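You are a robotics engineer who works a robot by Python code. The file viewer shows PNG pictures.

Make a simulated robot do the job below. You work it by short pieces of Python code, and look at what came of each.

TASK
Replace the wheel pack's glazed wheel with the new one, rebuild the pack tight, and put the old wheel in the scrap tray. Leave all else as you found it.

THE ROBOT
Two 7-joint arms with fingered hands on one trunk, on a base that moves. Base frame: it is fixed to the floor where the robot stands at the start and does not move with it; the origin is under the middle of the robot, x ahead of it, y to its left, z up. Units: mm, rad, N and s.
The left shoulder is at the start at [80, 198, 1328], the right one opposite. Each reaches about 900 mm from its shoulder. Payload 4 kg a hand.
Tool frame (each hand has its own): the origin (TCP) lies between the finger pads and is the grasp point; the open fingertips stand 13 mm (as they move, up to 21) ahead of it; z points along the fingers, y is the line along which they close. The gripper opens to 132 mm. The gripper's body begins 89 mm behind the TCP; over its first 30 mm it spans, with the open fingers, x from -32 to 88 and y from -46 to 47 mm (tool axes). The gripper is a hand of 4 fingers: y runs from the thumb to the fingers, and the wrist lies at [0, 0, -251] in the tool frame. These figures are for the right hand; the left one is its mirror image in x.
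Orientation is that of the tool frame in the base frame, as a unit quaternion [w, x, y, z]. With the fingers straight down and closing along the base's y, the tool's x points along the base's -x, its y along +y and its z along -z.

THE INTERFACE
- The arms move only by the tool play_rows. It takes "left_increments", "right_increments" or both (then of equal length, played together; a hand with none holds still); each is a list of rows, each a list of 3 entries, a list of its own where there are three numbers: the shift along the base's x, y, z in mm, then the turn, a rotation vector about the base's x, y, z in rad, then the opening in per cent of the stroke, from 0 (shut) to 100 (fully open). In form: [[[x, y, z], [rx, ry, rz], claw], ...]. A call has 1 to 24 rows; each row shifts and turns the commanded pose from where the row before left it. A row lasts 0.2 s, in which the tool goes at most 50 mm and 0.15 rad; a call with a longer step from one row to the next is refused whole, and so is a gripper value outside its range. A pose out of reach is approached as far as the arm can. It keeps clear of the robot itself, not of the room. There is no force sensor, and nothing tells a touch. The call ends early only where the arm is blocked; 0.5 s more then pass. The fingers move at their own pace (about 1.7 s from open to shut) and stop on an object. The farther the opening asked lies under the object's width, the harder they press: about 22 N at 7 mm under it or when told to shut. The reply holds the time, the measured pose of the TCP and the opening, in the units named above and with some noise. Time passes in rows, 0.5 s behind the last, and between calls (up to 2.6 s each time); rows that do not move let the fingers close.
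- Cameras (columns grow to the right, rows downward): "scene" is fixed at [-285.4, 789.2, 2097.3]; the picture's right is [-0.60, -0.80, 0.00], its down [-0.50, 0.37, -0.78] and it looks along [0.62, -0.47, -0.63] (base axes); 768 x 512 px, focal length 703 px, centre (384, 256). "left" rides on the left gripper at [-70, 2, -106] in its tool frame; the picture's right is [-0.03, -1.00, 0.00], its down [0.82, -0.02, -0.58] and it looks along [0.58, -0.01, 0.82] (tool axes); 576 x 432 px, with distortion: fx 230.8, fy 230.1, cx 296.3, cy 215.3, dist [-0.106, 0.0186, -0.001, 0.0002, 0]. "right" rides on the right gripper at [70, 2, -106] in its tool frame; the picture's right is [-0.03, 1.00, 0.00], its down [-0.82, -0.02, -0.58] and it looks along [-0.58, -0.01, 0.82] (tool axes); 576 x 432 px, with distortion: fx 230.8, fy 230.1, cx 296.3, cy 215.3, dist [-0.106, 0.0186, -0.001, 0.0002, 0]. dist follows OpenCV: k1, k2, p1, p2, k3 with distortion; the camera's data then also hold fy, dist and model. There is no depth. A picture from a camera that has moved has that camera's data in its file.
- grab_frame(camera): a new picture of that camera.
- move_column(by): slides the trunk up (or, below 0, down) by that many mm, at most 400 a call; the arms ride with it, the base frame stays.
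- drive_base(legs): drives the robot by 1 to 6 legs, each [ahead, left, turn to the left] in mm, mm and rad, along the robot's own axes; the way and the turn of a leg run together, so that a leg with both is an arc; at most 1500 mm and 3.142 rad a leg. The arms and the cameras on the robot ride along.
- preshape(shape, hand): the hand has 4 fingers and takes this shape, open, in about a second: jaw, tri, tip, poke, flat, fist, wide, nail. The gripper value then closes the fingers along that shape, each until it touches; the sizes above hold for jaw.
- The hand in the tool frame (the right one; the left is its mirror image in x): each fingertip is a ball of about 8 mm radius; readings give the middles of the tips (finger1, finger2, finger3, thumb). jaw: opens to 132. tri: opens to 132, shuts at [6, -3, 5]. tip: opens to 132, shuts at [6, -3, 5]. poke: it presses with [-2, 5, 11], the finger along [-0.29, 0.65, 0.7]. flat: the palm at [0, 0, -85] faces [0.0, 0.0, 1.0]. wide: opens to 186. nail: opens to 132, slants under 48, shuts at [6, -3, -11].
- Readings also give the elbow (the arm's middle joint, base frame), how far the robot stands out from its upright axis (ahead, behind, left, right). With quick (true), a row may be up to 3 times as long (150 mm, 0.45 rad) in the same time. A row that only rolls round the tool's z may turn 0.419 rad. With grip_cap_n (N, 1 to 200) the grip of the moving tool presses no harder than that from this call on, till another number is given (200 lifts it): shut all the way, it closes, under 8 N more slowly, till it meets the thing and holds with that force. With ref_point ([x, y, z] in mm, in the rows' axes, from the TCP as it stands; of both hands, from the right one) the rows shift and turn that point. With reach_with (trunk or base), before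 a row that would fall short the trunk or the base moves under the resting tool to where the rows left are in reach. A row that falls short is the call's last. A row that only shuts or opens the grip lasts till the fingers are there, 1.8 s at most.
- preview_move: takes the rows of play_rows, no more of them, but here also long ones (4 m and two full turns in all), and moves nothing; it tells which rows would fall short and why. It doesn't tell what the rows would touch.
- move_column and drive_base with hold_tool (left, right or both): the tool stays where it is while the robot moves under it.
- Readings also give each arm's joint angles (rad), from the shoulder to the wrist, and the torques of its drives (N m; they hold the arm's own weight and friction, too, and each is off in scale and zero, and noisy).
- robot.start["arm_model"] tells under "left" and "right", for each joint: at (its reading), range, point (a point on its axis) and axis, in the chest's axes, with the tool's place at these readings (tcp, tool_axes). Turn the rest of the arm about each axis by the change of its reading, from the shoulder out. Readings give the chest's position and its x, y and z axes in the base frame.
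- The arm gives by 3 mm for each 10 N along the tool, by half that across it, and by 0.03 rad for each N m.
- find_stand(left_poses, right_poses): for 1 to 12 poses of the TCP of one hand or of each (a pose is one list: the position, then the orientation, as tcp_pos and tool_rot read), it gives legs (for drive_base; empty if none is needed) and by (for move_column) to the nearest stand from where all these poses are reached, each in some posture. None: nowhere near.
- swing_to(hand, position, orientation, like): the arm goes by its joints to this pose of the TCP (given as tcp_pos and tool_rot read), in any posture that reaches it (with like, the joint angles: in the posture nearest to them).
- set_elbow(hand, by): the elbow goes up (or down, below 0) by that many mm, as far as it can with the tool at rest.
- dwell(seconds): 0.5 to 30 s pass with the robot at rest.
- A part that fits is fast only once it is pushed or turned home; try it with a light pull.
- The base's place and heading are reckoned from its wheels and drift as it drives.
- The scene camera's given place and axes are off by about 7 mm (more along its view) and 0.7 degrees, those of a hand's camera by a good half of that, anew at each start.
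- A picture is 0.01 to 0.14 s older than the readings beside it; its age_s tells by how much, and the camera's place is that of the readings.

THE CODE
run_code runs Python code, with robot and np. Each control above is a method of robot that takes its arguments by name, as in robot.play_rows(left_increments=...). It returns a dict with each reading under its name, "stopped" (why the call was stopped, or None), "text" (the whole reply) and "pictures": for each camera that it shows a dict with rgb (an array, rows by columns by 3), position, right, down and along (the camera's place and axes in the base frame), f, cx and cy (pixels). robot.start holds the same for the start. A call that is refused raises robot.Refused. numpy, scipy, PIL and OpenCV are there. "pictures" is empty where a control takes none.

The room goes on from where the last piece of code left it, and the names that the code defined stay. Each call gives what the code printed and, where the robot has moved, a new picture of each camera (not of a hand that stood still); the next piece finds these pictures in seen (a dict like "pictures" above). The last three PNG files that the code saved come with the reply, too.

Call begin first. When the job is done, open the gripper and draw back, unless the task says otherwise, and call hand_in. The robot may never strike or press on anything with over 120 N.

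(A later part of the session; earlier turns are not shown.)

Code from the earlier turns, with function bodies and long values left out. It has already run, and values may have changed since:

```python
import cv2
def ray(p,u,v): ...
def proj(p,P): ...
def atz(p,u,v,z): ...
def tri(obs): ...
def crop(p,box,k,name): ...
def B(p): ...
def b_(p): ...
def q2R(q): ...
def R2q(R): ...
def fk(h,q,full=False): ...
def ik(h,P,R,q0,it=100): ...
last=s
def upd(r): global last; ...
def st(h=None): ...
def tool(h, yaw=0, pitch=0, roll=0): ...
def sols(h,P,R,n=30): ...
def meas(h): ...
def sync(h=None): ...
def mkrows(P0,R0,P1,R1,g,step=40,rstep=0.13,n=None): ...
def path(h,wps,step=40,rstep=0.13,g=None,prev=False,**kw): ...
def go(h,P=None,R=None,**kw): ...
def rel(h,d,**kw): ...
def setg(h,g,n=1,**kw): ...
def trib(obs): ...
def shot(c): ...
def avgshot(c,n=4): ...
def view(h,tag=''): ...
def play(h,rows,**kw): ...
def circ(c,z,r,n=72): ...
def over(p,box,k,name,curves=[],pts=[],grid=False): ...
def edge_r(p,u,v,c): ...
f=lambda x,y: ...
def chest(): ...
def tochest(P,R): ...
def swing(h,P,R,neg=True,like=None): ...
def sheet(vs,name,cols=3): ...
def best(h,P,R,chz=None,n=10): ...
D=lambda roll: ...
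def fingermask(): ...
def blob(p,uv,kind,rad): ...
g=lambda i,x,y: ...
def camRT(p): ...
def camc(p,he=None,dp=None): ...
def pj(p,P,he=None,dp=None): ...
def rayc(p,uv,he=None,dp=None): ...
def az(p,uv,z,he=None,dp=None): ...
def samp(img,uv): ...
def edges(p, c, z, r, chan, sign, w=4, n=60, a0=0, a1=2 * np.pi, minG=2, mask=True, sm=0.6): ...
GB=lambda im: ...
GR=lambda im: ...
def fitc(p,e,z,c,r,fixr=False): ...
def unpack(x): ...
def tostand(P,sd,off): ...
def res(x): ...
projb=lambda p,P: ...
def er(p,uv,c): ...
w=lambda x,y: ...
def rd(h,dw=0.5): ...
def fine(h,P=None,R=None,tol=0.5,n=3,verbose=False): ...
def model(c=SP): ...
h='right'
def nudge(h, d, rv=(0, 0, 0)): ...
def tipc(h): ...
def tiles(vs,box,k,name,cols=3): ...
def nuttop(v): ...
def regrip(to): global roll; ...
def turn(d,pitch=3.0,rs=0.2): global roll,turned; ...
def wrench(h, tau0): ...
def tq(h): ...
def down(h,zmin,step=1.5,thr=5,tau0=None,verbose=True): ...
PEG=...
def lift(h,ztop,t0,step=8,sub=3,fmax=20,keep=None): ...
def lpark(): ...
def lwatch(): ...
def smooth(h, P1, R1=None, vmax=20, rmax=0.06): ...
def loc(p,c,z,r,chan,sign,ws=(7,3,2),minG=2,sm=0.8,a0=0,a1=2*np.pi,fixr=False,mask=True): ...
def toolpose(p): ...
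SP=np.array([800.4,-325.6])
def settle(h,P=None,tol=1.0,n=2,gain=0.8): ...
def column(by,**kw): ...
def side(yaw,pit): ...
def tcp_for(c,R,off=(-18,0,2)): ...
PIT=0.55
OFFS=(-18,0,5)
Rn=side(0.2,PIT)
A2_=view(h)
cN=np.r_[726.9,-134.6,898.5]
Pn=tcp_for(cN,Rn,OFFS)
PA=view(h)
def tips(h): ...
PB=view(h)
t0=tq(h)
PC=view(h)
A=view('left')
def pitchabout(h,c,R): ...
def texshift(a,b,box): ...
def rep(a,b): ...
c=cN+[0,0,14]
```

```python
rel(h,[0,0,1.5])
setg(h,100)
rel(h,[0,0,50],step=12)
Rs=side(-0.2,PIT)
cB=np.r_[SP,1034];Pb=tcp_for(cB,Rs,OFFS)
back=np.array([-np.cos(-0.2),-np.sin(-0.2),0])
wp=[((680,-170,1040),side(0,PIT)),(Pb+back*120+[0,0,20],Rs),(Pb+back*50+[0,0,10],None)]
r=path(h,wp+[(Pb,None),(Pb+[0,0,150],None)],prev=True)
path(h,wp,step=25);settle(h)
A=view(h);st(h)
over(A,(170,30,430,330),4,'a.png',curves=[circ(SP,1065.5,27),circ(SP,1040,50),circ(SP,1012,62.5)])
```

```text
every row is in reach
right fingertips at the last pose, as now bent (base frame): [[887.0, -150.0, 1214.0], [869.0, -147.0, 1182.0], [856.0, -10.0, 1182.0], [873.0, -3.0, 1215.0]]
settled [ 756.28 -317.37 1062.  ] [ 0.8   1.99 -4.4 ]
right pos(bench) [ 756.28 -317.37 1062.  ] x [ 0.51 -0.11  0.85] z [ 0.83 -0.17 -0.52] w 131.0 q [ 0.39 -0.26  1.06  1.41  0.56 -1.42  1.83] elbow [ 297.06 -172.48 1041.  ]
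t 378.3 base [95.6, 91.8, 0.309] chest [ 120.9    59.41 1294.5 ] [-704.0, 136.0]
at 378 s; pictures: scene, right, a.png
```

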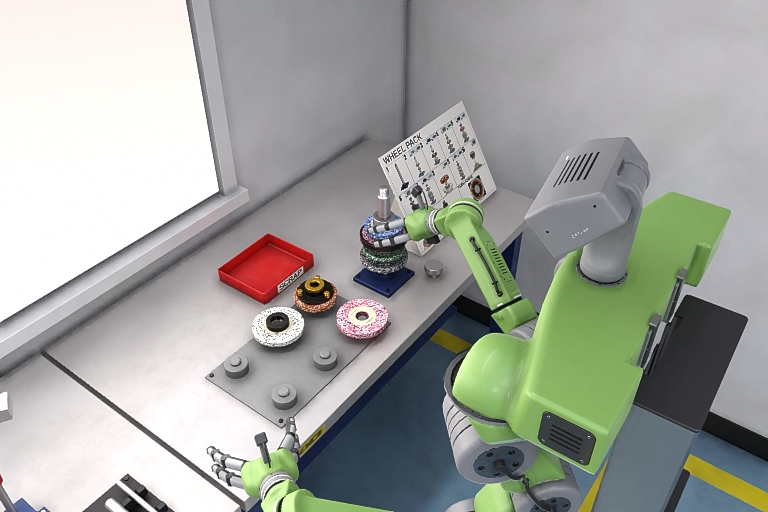

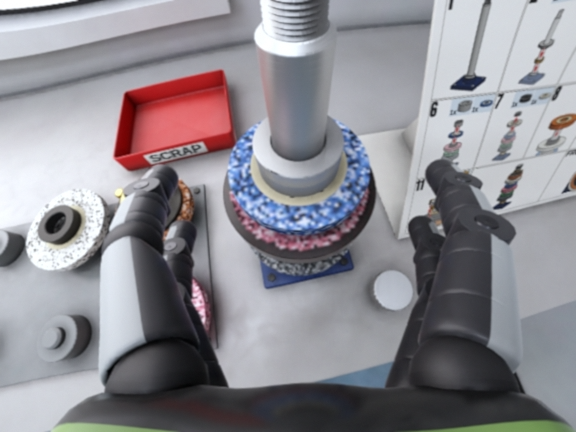

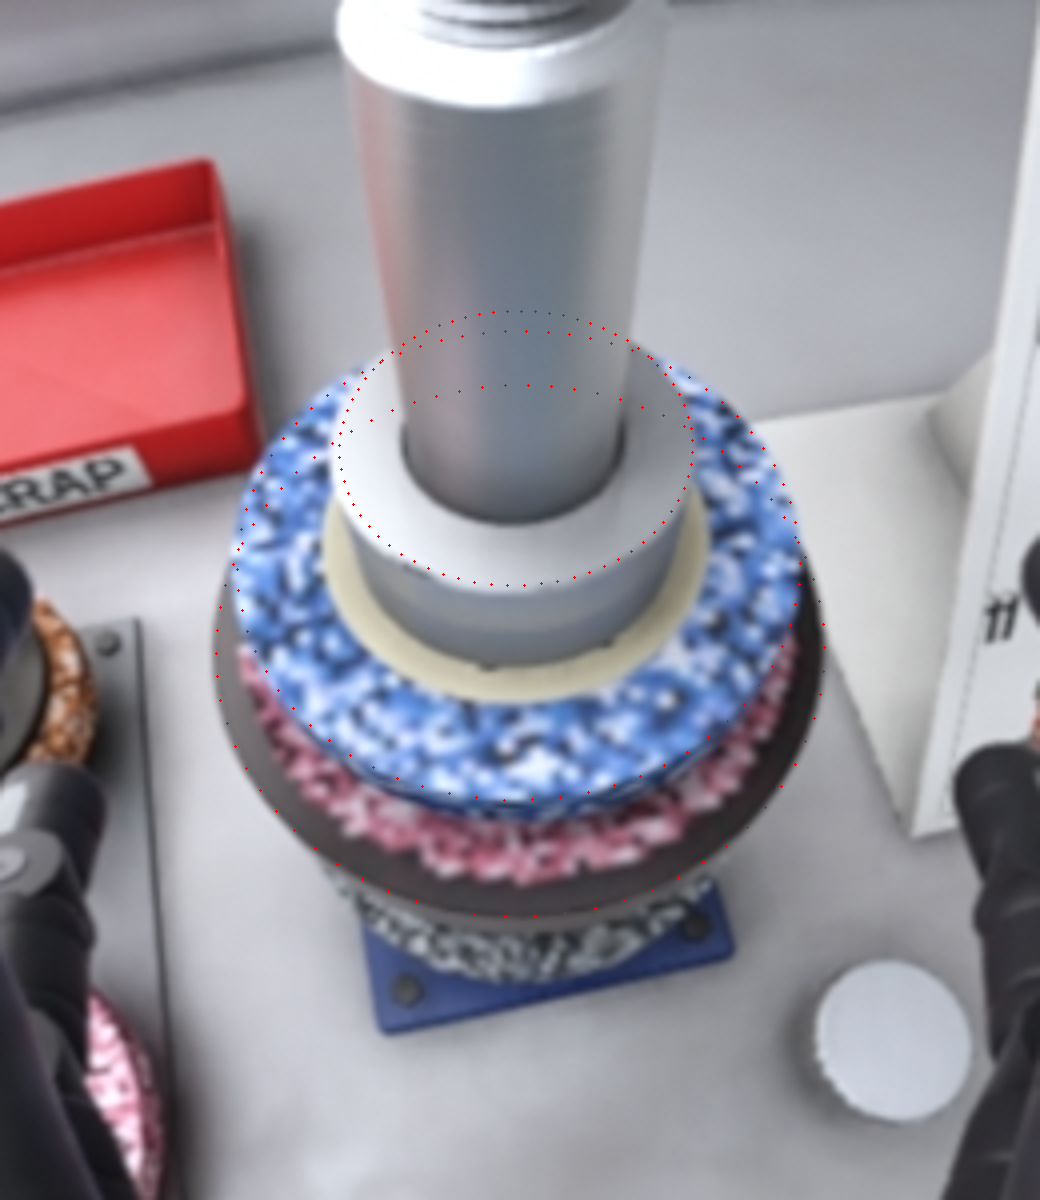

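```python
t0=tq(h)
go(h,Pb+back*15+[0,0,2],step=10);go(h,Pb,step=6);settle(h);print(wrench(h,t0))
setg(h,80);BA=view(h)
setg(h,64);setg(h,64,n=2);print(last['right_grip_width'],*tips(h),sep='\n')
B0=view(h);t0=tq(h)
lift(h,Pb[2]+12,t0,step=4)
B1=view(h)
tiles([BA,B0,B1],(170,120,440,370),2.2,'a.png')
```

```text
settled [ 805.82 -326.63 1052.  ] [ 0.8   1.99 -4.4 ]
[ 1.88 -0.54 -1.68]
89.2
[[ 17.8  51.3   5.9]
 [-18.3  55.1   4.9]
 [-17.3 -54.4   4.9]
 [ 18.2 -50.7   4.4]]
[[ 810.74 -381.11 1062.54]
 [ 790.6  -380.8  1032.33]
 [ 813.34 -273.69 1033.22]
 [ 830.4  -281.01 1063.71]]
1056.0 [ 806.72 -328.15 1052.8 ] F [-2.22  1.13 -5.18] tilt [ 1.46  4.63 -4.43]
1060.0 [ 806.64 -327.4  1058.7 ] F [-2.72  3.84 -6.3 ] tilt [ 0.8   1.99 -4.4 ]
1064.0 [ 807.19 -327.98 1061.7 ] F [-4.68  3.15 -4.96] tilt [ 1.75  1.75 -6.14]
at 388 s; pictures: scene, right, a.png
```

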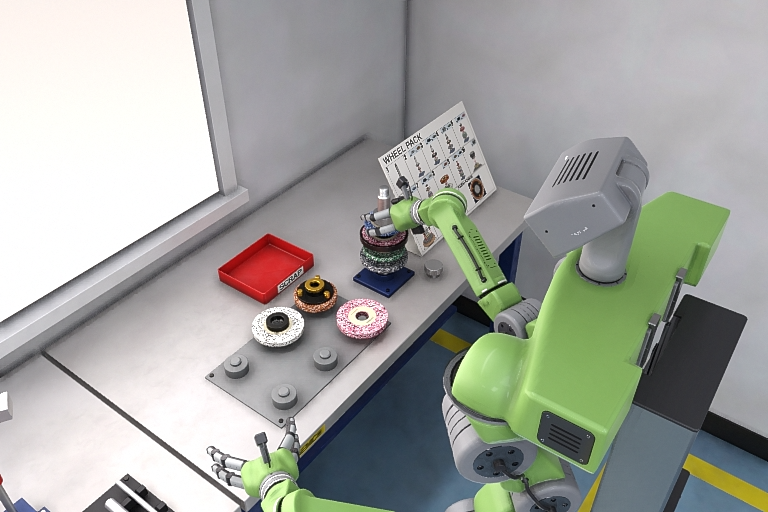

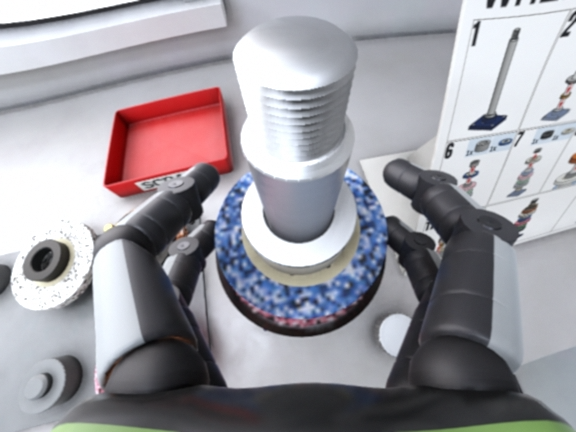

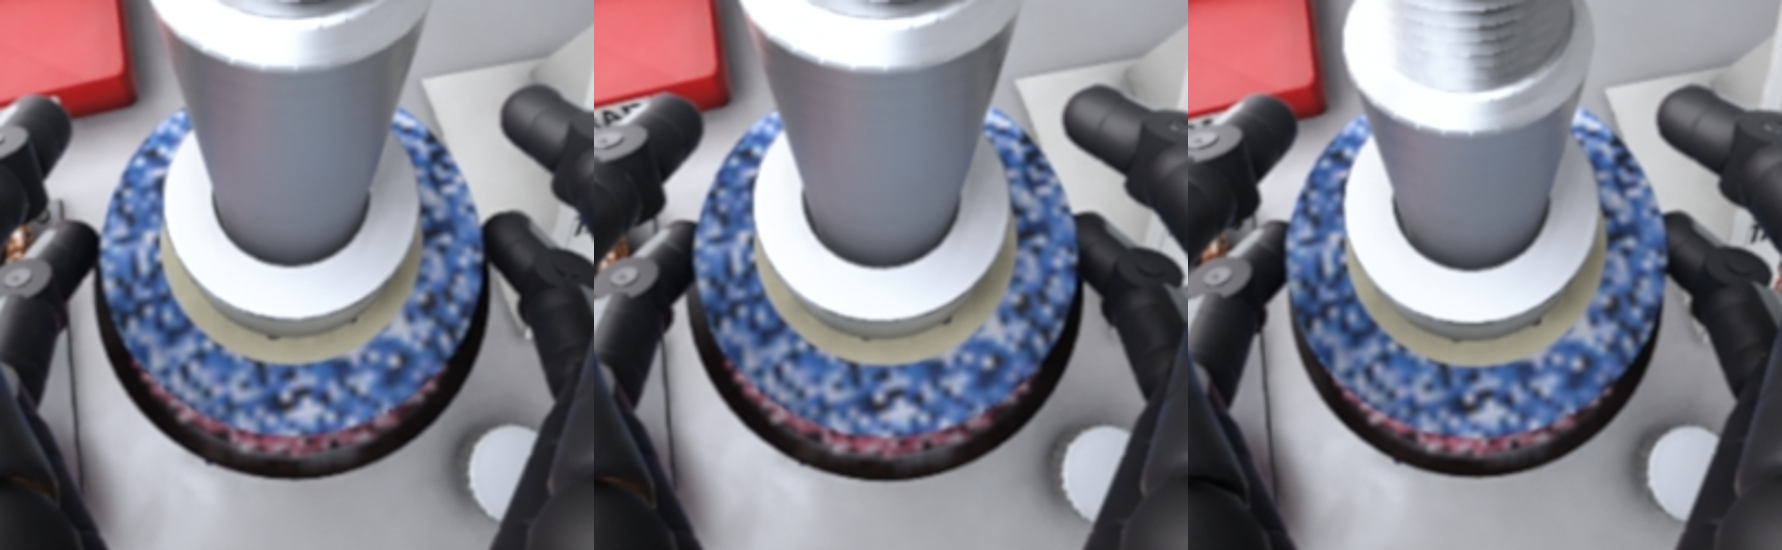

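```python
nudge(h,[-1.0,0.8,0]);print(wrench(h,t0))
Bup=[]
lift(h,Pb[2]+148,t0,step=14,sub=4,keep=Bup,fmax=15)
tiles([B1]+Bup[2:],(190,110,420,340),2.2,'a.png')
```

```text
[-0.73  0.64 -4.94]
1078.0 [ 806.78 -327.96 1076.3 ] F [-2.01  1.91 -5.34] tilt [ 1.75  1.75 -6.14]
1092.0 [ 807.16 -327.03 1089.2 ] F [-1.59  1.19 -4.82] tilt [ 1.75  1.75 -6.14]
1106.0 [ 806.01 -327.73 1103.5 ] F [-3.29  1.81 -4.33] tilt [ 1.75  1.75 -6.14]
1120.0 [ 806.86 -327.36 1117.1 ] F [-4.36  3.   -4.66] tilt [ 1.75  1.75 -6.14]
1134.0 [ 808.21 -327.04 1131.5 ] F [-4.67  2.78 -4.75] tilt [ 0.72  4.82 -7.15]
1148.0 [ 806.19 -327.16 1145.3 ] F [-5.53  3.15 -4.48] tilt [ 0.72  4.82 -7.15]
1162.0 [ 806.48 -328.6  1158.4 ] F [-2.23  1.3  -4.66] tilt [ 1.75  1.75 -6.14]
1176.0 [ 806.91 -328.21 1174.5 ] F [-3.03  1.71 -4.57] tilt [ 1.75  1.75 -6.14]
1190.0 [ 806.96 -326.66 1186.9 ] F [-3.21  1.76 -4.57] tilt [ 1.75  1.75 -6.14]
1200.0 [ 806.91 -328.21 1196.8 ] F [-2.56  1.38 -4.41] tilt [ 1.75  1.75 -6.14]
at 400 s; pictures: scene, right, a.png
```

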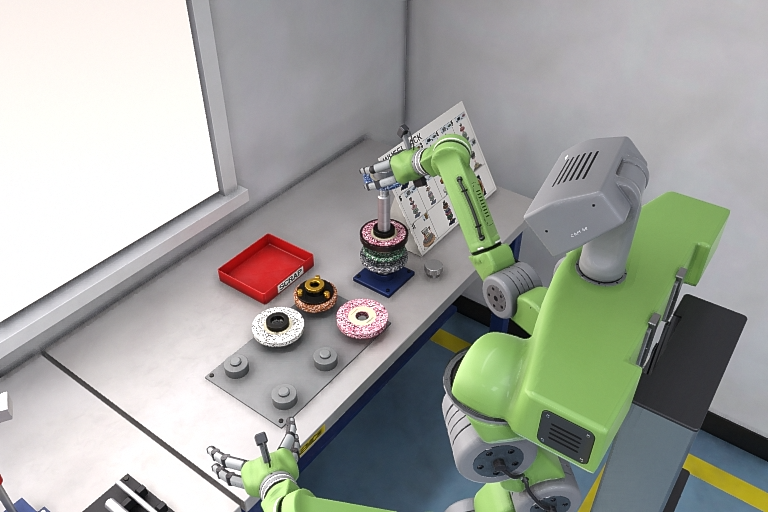

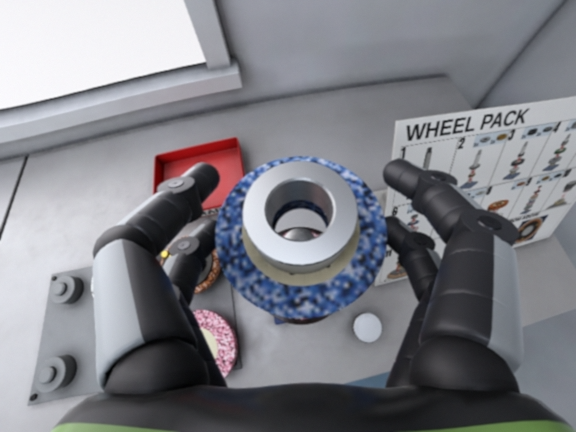

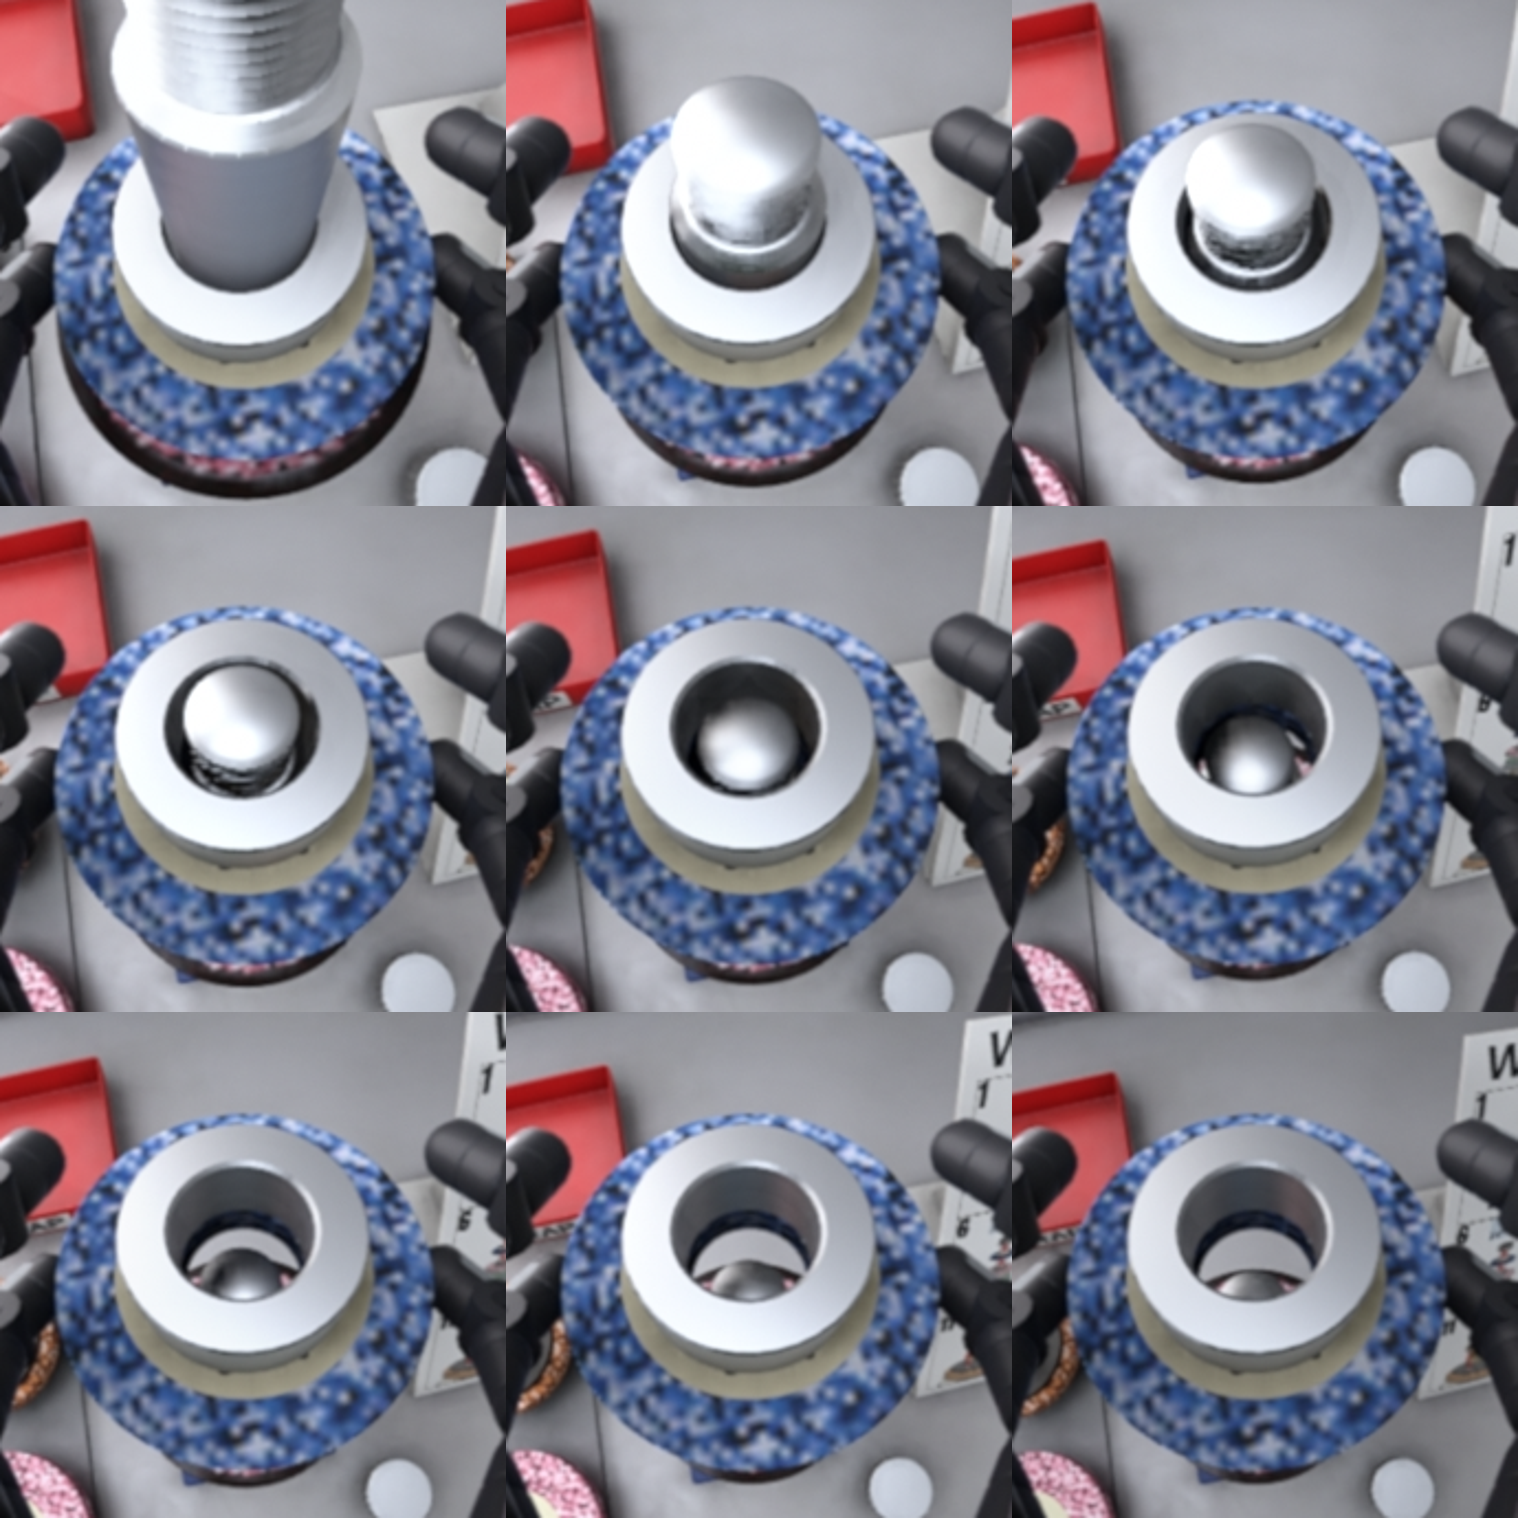

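```python
OFFB=Rs.T@np.array([SP[0]-806.9,SP[1]+327.6,1033.5-1052])
print(OFFB)
RFM=side(0.3,PIT)
PFM=tcp_for(np.r_[PEG['FM'],891+6.5],RFM,OFFB)
wp=[((770,-170,1200),side(0.0,PIT)),(PFM+[0,0,110],RFM),(PFM,None)]
r=path(h,wp,prev=True)
smooth(h,*wp[0]);smooth(h,*wp[1]);smooth(h,PFM+[0,0,20]);settle(h)
A=view(h);st(h)
over(A,(190,110,420,340),4,'a.png',curves=[circ(PEG['FM'],897,12)])
```

```text
[-19.31  -0.67   3.9 ]
every row is in reach
right fingertips at the last pose, as now bent (base frame): [[742.0, 185.0, 928.0], [728.0, 172.0, 897.0], [667.0, 262.0, 897.0], [685.0, 270.0, 929.0]]
settled [733.93   6.71 934.2 ] [ 0.4   0.88 -0.85]
right pos(bench) [733.93   6.71 934.2 ] x [0.5  0.15 0.85] z [ 0.81  0.25 -0.52] w 88.8 q [-0.23 -0.44  0.9   1.44  0.34 -1.02  1.77] elbow [ 233.96 -125.9  1006.9 ]
t 412.2 base [95.6, 91.8, 0.309] chest [ 120.68   59.38 1292.2 ] [-704.0, 136.0]
at 412 s; pictures: scene, right, a.png
```

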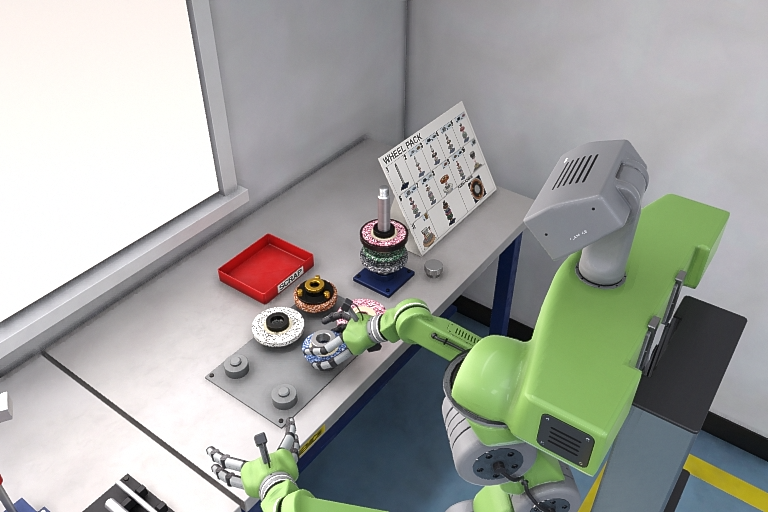

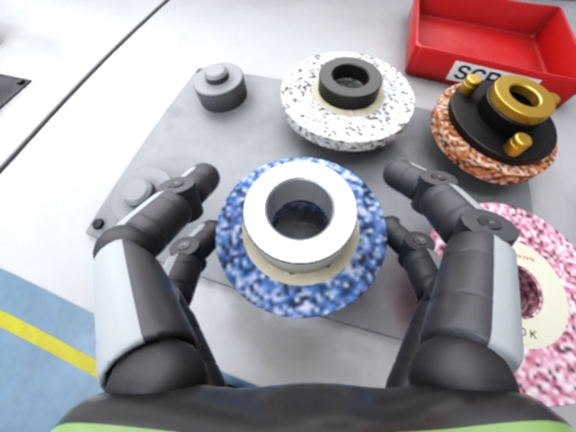

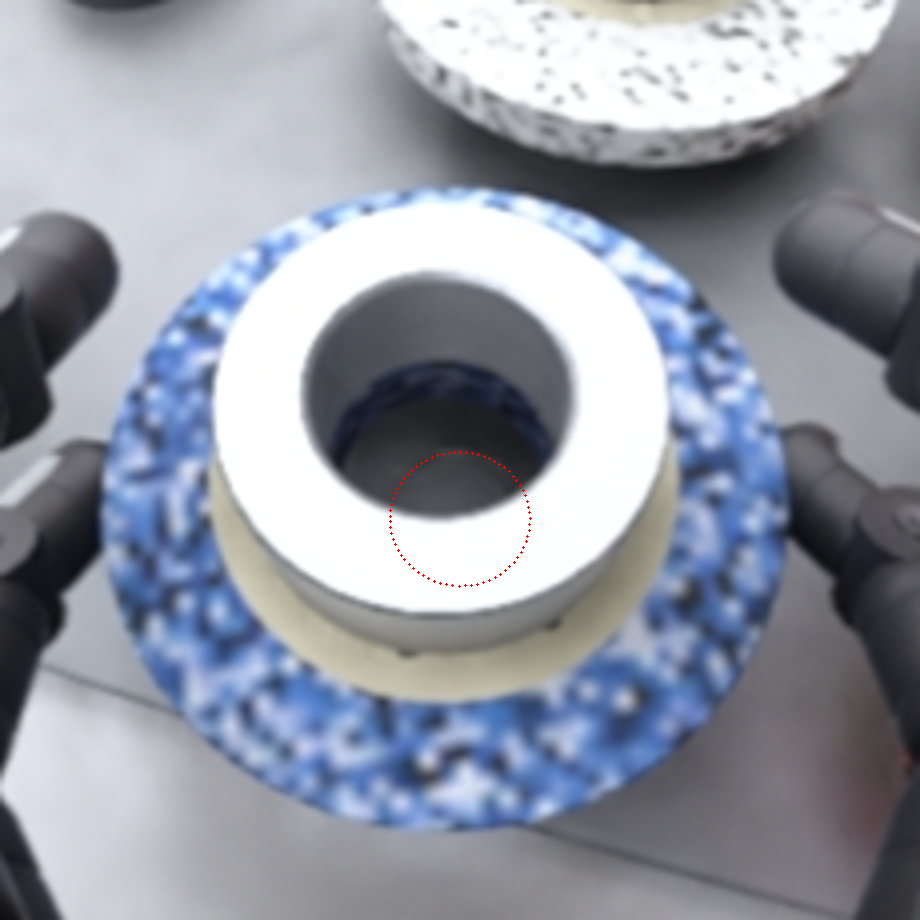

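```python
smooth(h,PFM+[0,-0.8,8],vmax=5);print(meas(h)[0],PFM)
print(down(h,PFM[2]-6,step=1.5,thr=4.5))
A=view(h)
over(A,(190,110,420,340),4,'a.png',curves=[circ(PEG['FM'],897,12)])
```

```text
[733.19   8.39 923.2 ] [735.16   6.66 916.  ]
cmd z 921.0 [733.44   6.12 918.8 ] F [-0.9  -0.36  0.41]
cmd z 919.5 [732.41   6.85 917.  ] F [-1.71 -0.15  0.71]
cmd z 918.0 [734.18   8.2  917.  ] F [-2.35 -0.56  1.12]
cmd z 916.5 [733.58   6.92 915.3 ] F [-0.29 -0.04  0.25]
cmd z 915.0 [731.16   6.5  912.9 ] F [-0.41 -0.01  0.07]
cmd z 913.5 [731.66   6.45 912.5 ] F [-3.75 -0.45  3.41]
cmd z 912.0 [732.79   6.74 912.9 ] F [2.04 0.22 5.46]
True
at 417 s; pictures: scene, right, a.png
```

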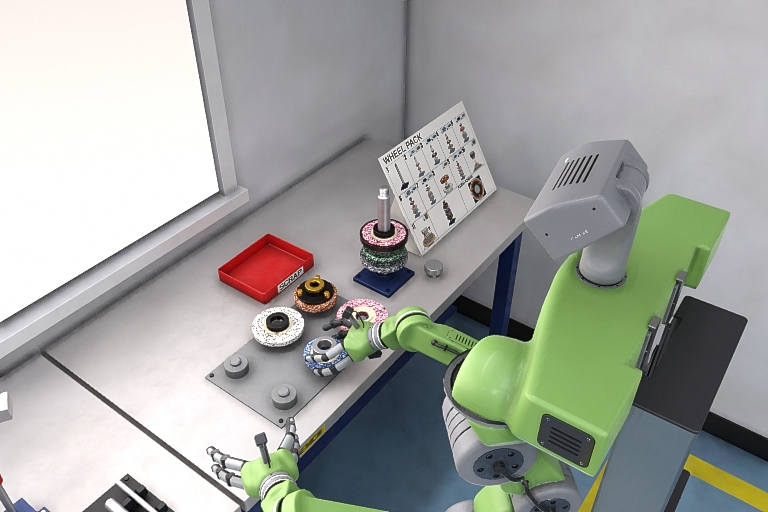

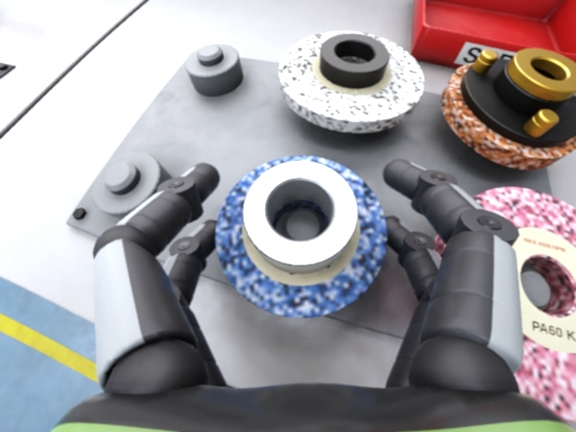

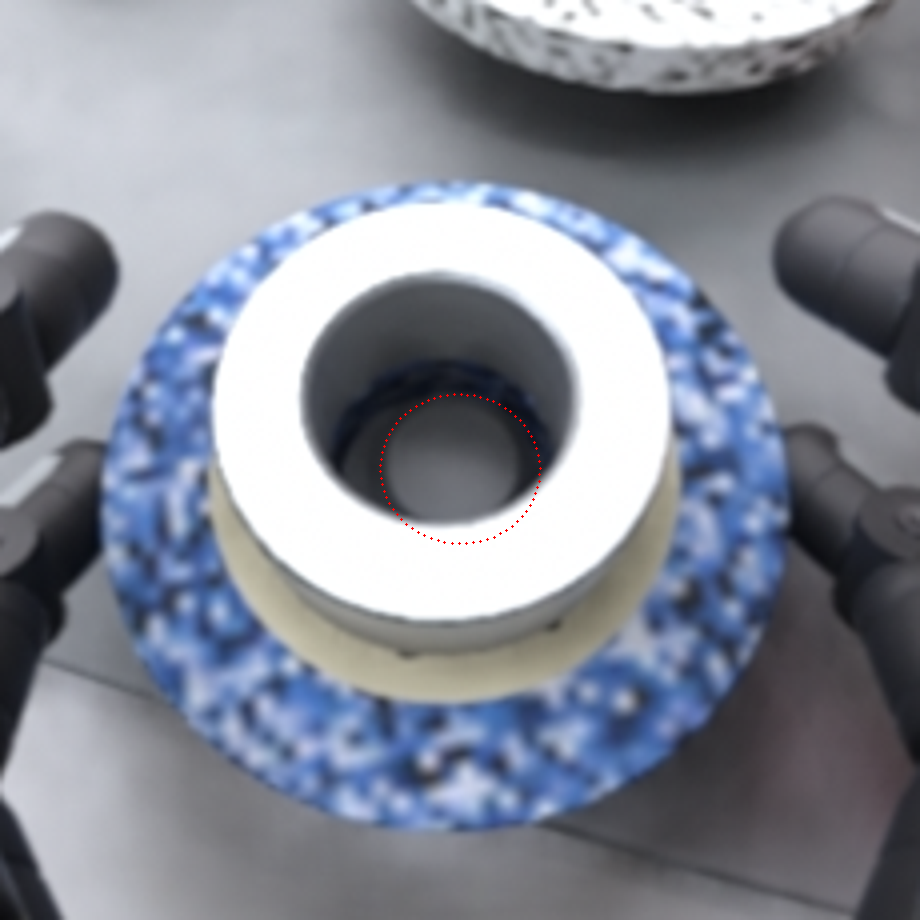

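```python
BP=view(h);BP['pose']=meas(h)
rel(h,[0,0,1]);setg(h,84);BP2=view(h)
rel(h,[0,0,70],step=12);BP3=view(h)
cP=np.r_[SP,1004.5];Pp=tcp_for(cP,Rs,OFFS)
wp=[((690,-140,1060),side(0,PIT)),(Pp+back*120+[0,0,45],Rs),(Pp+back*40+[0,0,35],None),(Pp+[0,0,25],None,12)]
path(h,wp,step=25,g=100);settle(h)
A=view(h);st(h)
print(loc(A,SP,1012,34.4,GB,-1,a0=1.5,a1=4.5))
over(A,(170,90,430,380),4,'a.png',curves=[circ(SP,1027,27),circ(SP,1012,62.5)])
```

```text
settled [ 804.64 -327.1  1046.1 ] [ 1.89  6.32 -4.39]
right pos(bench) [ 804.64 -327.1  1046.1 ] x [ 0.52 -0.11  0.85] z [ 0.83 -0.17 -0.53] w 131.4 q [ 0.38 -0.12  1.06  1.16  0.51 -1.28  1.78] elbow [ 332.47 -184.25 1057.9 ]
t 430.5 base [95.6, 91.8, 0.309] chest [ 120.58   59.72 1294.6 ] [-704.0, 136.0]
(array([ 800.67, -324.12,   34.52]), np.float64(0.06319329936277285), 72)
at 431 s; pictures: scene, right, a.png
```

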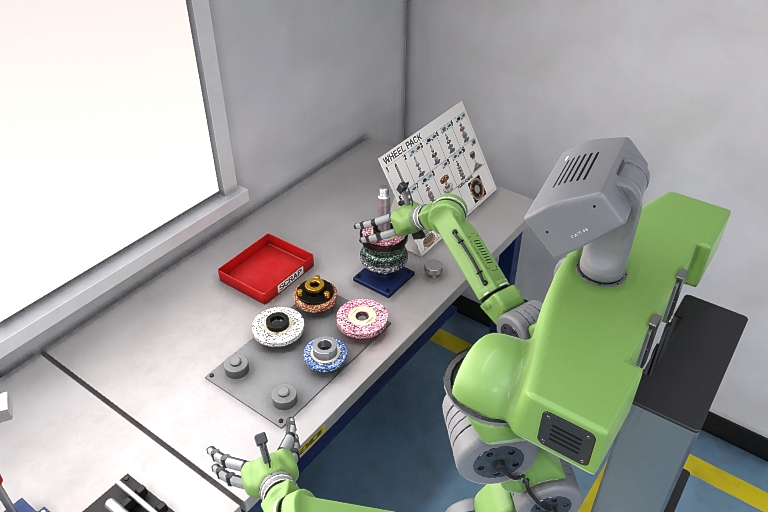

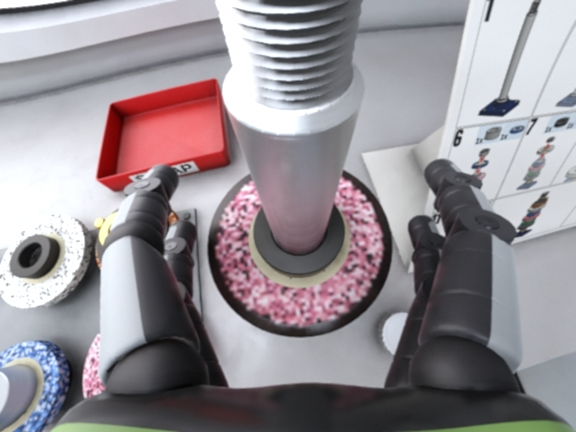

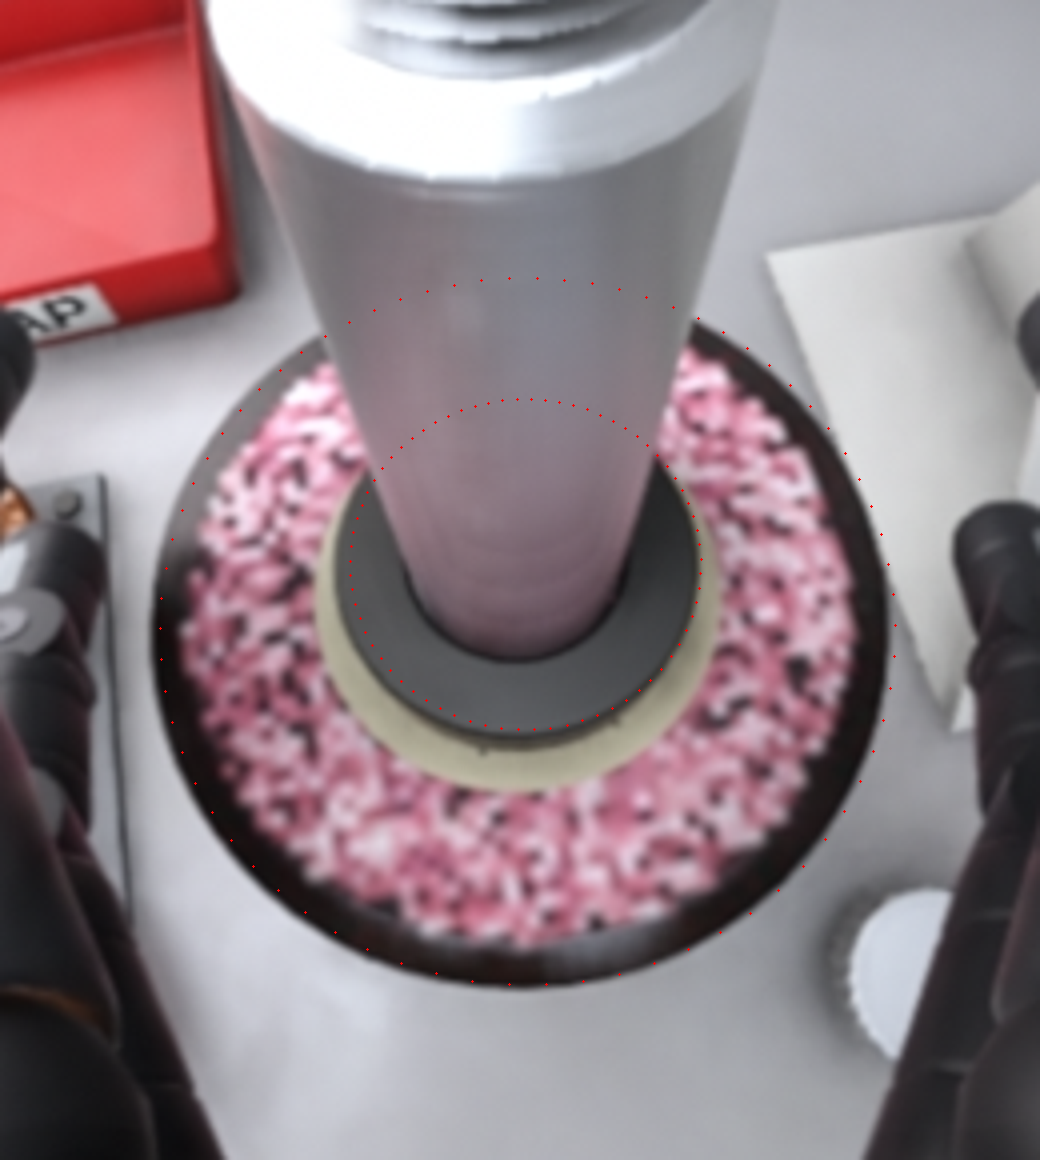

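```python
Pp=tcp_for(np.r_[800.6,-324.5,1004.5],Rs,OFFS)
t0=tq(h)
go(h,Pp+[0,0,18],step=6);go(h,Pp,step=5);print(wrench(h,t0));settle(h)
KA=view(h)
setg(h,83);setg(h,83,n=2);print(last['right_grip_width'],*tips(h),sep='\n')
K0=view(h);t0=tq(h)
lift(h,Pp[2]+12,t0,step=4)
K1=view(h)
tiles([KA,K0,K1],(160,120,450,380),2,'a.png')
```

```text
[-1.21  0.6   0.32]
settled [ 805.23 -325.82 1021.2 ] [ 0.73 -5.41 -3.39]
111.7
[[ 17.9  63.1   5.3]
 [-17.2  65.6   4.5]
 [-18.  -65.9   5. ]
 [ 19.1 -62.7   5.2]]
[[ 805.58 -391.14 1034.15]
 [ 786.6  -389.73 1004.54]
 [ 813.18 -260.94 1003.83]
 [ 831.52 -268.05 1035.45]]
1026.5 [ 805.19 -325.6  1024.8 ] F [ 1.91  1.02 -6.27] tilt [ 2.06 -0.13 -3.46]
1030.5 [ 804.76 -325.99 1028.  ] F [ 2.14  0.41 -5.97] tilt [ 2.14 -2.96 -0.71]
1034.5 [ 805.41 -326.61 1031.7 ] F [ 1.36  0.86 -5.65] tilt [ 1.4  -2.77 -3.43]
at 441 s; pictures: scene, right, a.png
```

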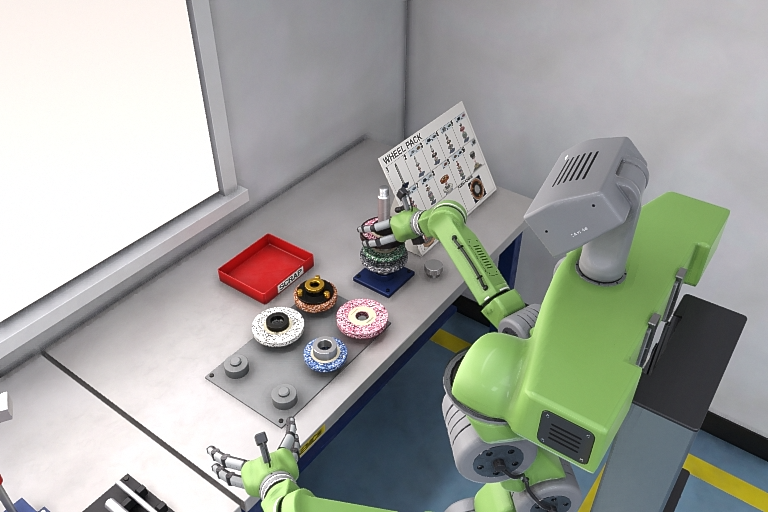

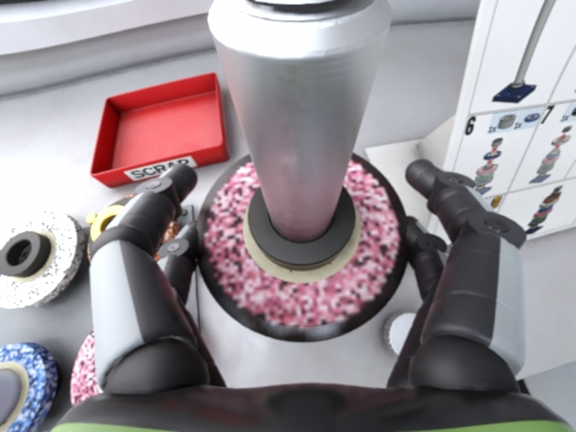

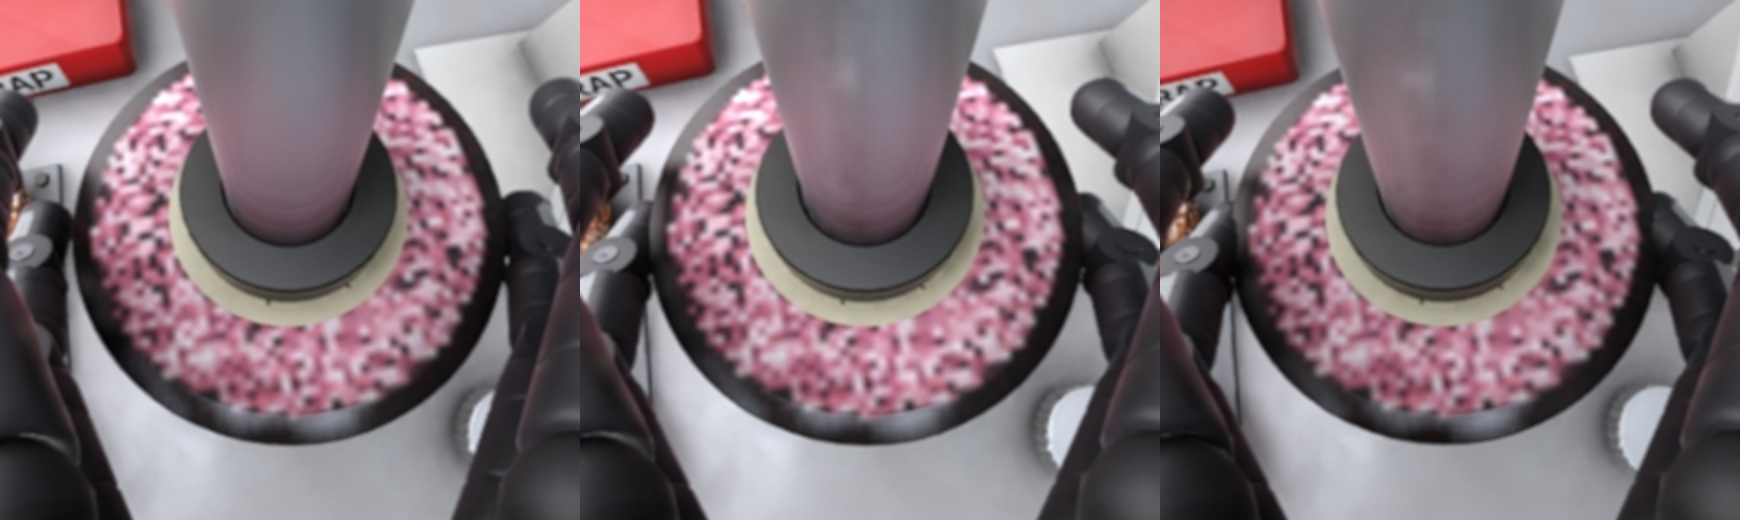

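```python
Kup=[]
lift(h,Pp[2]+180,t0,step=14,sub=4,keep=Kup,fmax=15)
tiles([K1]+Kup[4:],(190,110,420,350),2.2,'a.png')
OFFK=Rs.T@np.array([SP[0]-805.3,SP[1]+326.2,1004-1021.5])
RFL=side(0.5,PIT)
PFL=tcp_for(np.r_[PEG['FL'],890+8],RFL,OFFK)
wp=[((770,-150,1200),side(0.1,PIT)),(PFL+[0,0,120],RFL),(PFL,None)]
r=path(h,wp,prev=True)
```

```text
1048.5 [ 805.55 -325.81 1046.6 ] F [-1.63  1.89 -4.8 ] tilt [ 2.14 -2.96 -0.71]
1062.5 [ 806.04 -325.23 1060.6 ] F [-0.37  2.39 -4.99] tilt [ 3.52 -1.51 -2.41]
1076.5 [ 805.22 -325.51 1074.1 ] F [-0.76  2.05 -4.46] tilt [ 1.4  -2.77 -3.43]
1090.5 [ 804.47 -325.59 1089.2 ] F [-2.6   2.94 -4.41] tilt [ 1.4  -2.77 -3.43]
1104.5 [ 805.11 -326.93 1102.1 ] F [-1.14  3.24 -5.47] tilt [ 1.4  -2.77 -3.43]
1118.5 [ 806.31 -327.09 1117.3 ] F [-0.77  1.32 -4.58] tilt [ 1.4  -2.77 -3.43]
1132.5 [ 804.08 -325.48 1129.4 ] F [-1.45  2.21 -4.55] tilt [ 3.09 -3.2  -2.45]
1146.5 [ 806.63 -326.04 1145.3 ] F [-0.82  1.49 -4.98] tilt [ 3.01 -0.37 -5.21]
1160.5 [ 805.63 -324.17 1159.2 ] F [-1.61  1.79 -4.26] tilt [ 3.01 -0.37 -5.21]
1174.5 [ 805.64 -324.48 1173.1 ] F [-1.98  2.08 -4.5 ] tilt [ 3.01 -0.37 -5.21]
1188.5 [ 805.63 -325.21 1186.  ] F [-2.16  2.61 -4.82] tilt [ 3.01 -0.37 -5.21]
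1202.5 [ 805.49 -326.01 1202.1 ] F [-2.39  2.72 -4.67] tilt [ 3.01 -0.37 -5.21]
every row is in reach
right fingertips at the last pose, as now bent (base frame): [[713.0, 320.0, 928.0], [701.0, 306.0, 898.0], [609.0, 396.0, 898.0], [624.0, 409.0, 929.0]]
at 455 s; pictures: scene, right, a.png
```

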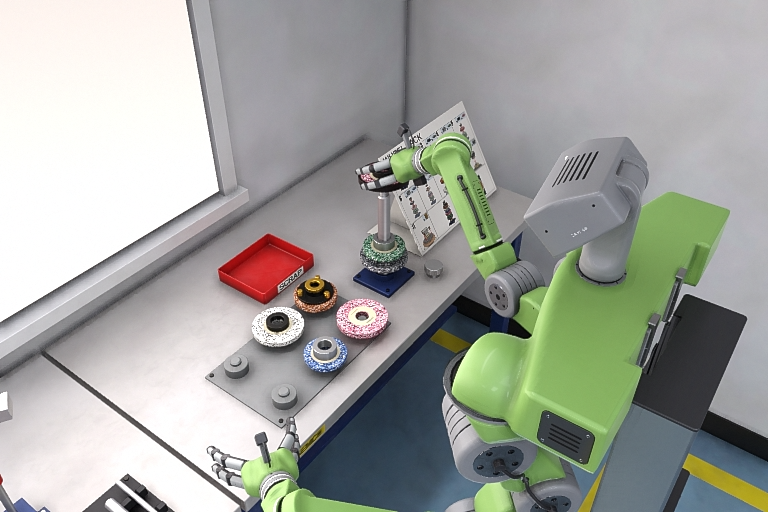

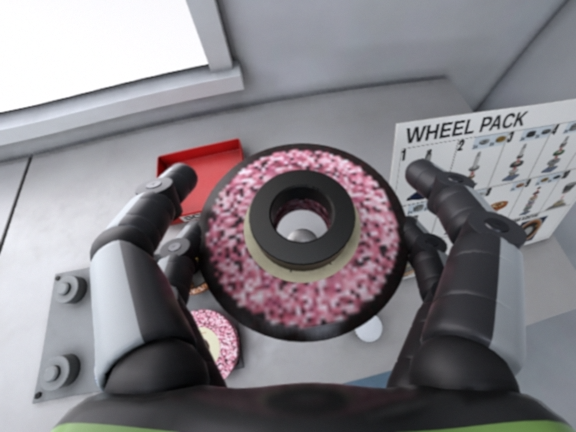

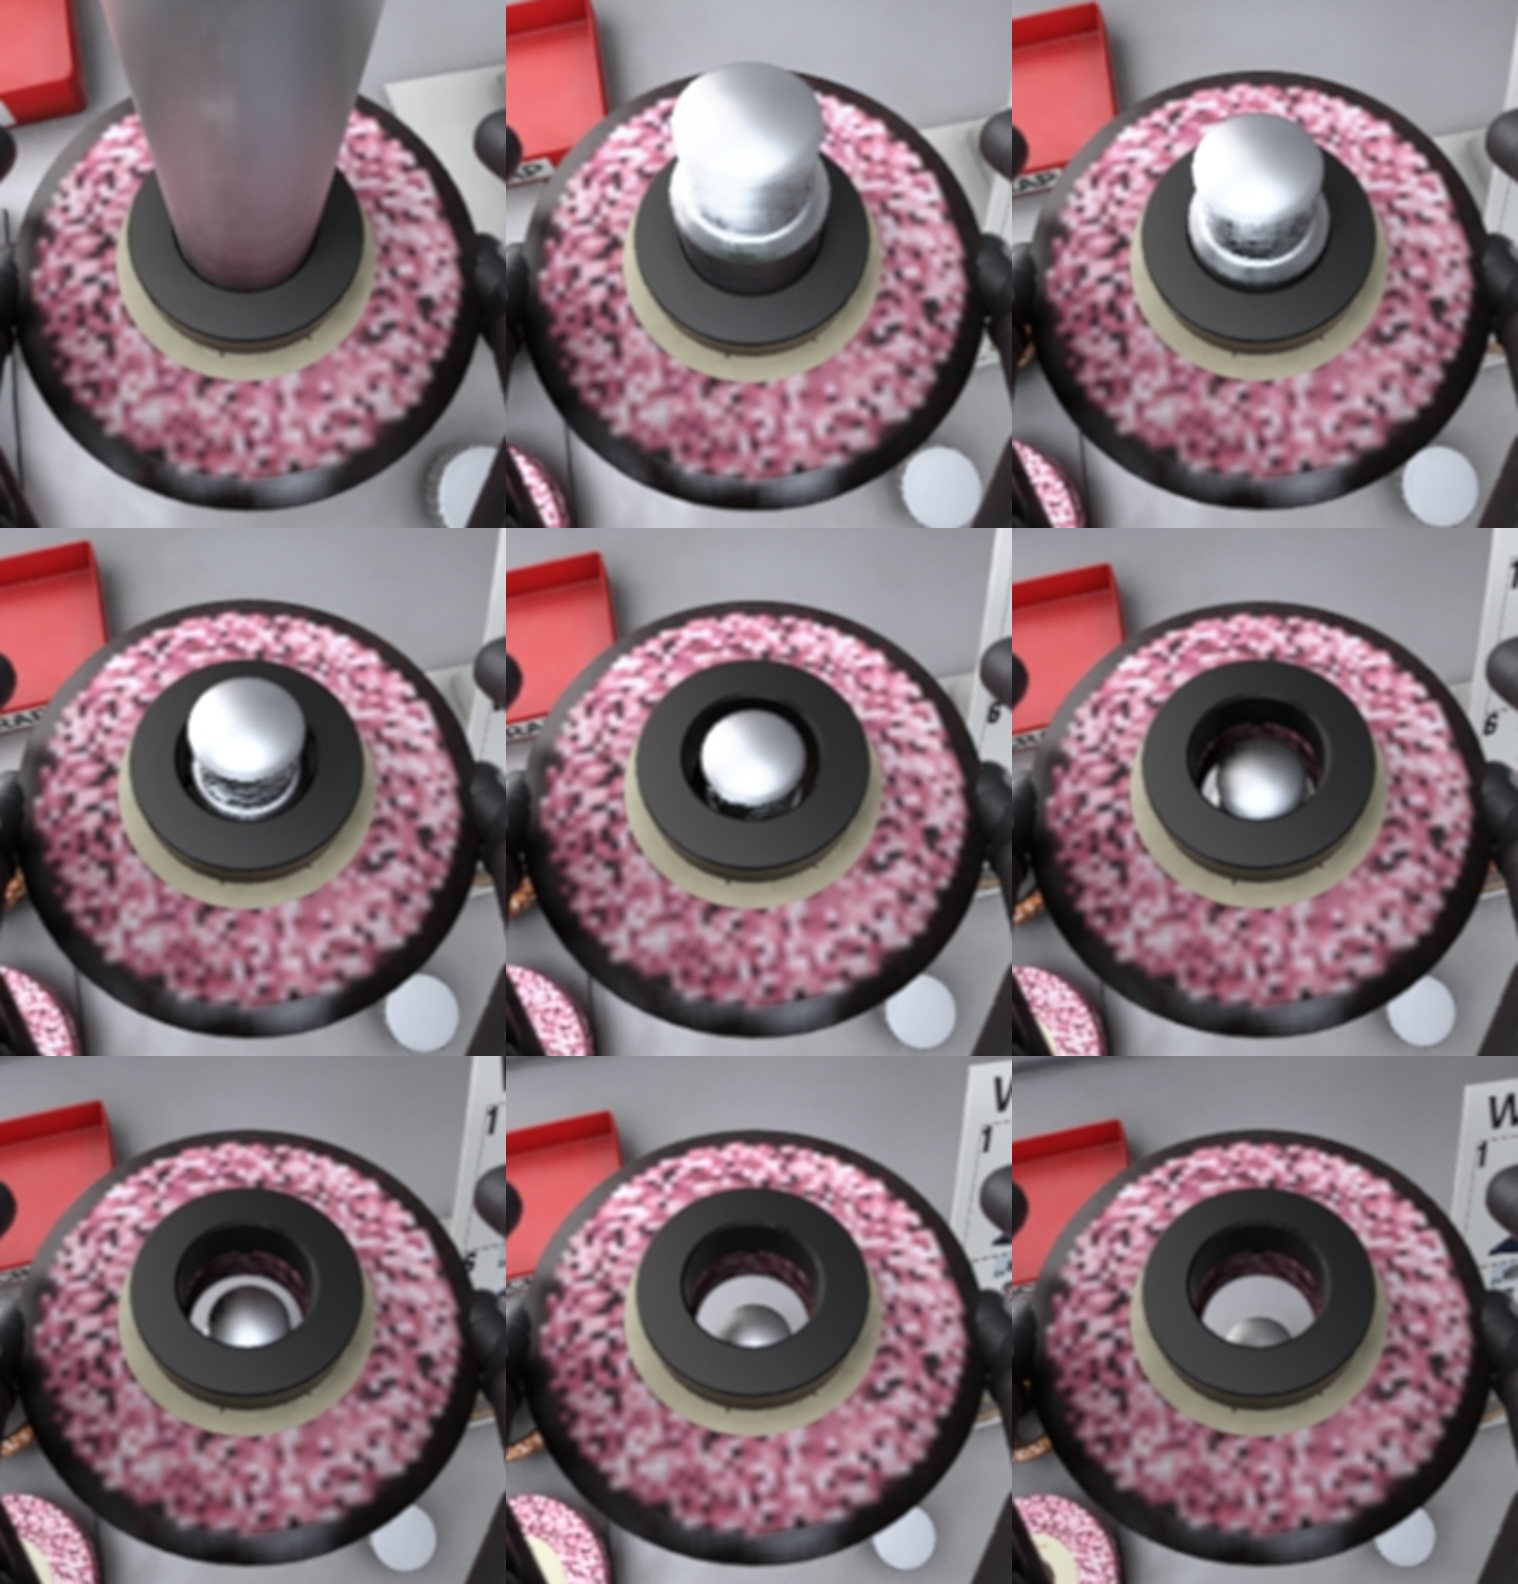

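```python
smooth(h,*wp[0]);smooth(h,*wp[1]);smooth(h,PFL+[0,0,22]);settle(h)
A=view(h);st(h)
smooth(h,PFL+[0,0,10],vmax=5);print(meas(h)[0],PFL)
A2_=view(h)
over(A2_,(190,110,420,350),4,'a.png',curves=[circ(PEG['FL'],897,11)])
```

```text
settled [734.24 147.46 938.8 ] [ 2.62 -2.98  0.31]
right pos(bench) [734.24 147.46 938.8 ] x [0.46 0.25 0.85] z [ 0.75  0.41 -0.52] w 110.4 q [-0.47 -0.29  0.97  1.18  0.27 -0.96  1.81] elbow [ 274.15 -100.46 1017.3 ]
t 468.9 base [95.6, 91.8, 0.309] chest [ 122.8    60.51 1289.1 ] [-699.0, 141.0]
[733.51 147.47 926.9 ] [734.13 147.7  915.5 ]
at 470 s; pictures: scene, right, a.png
```

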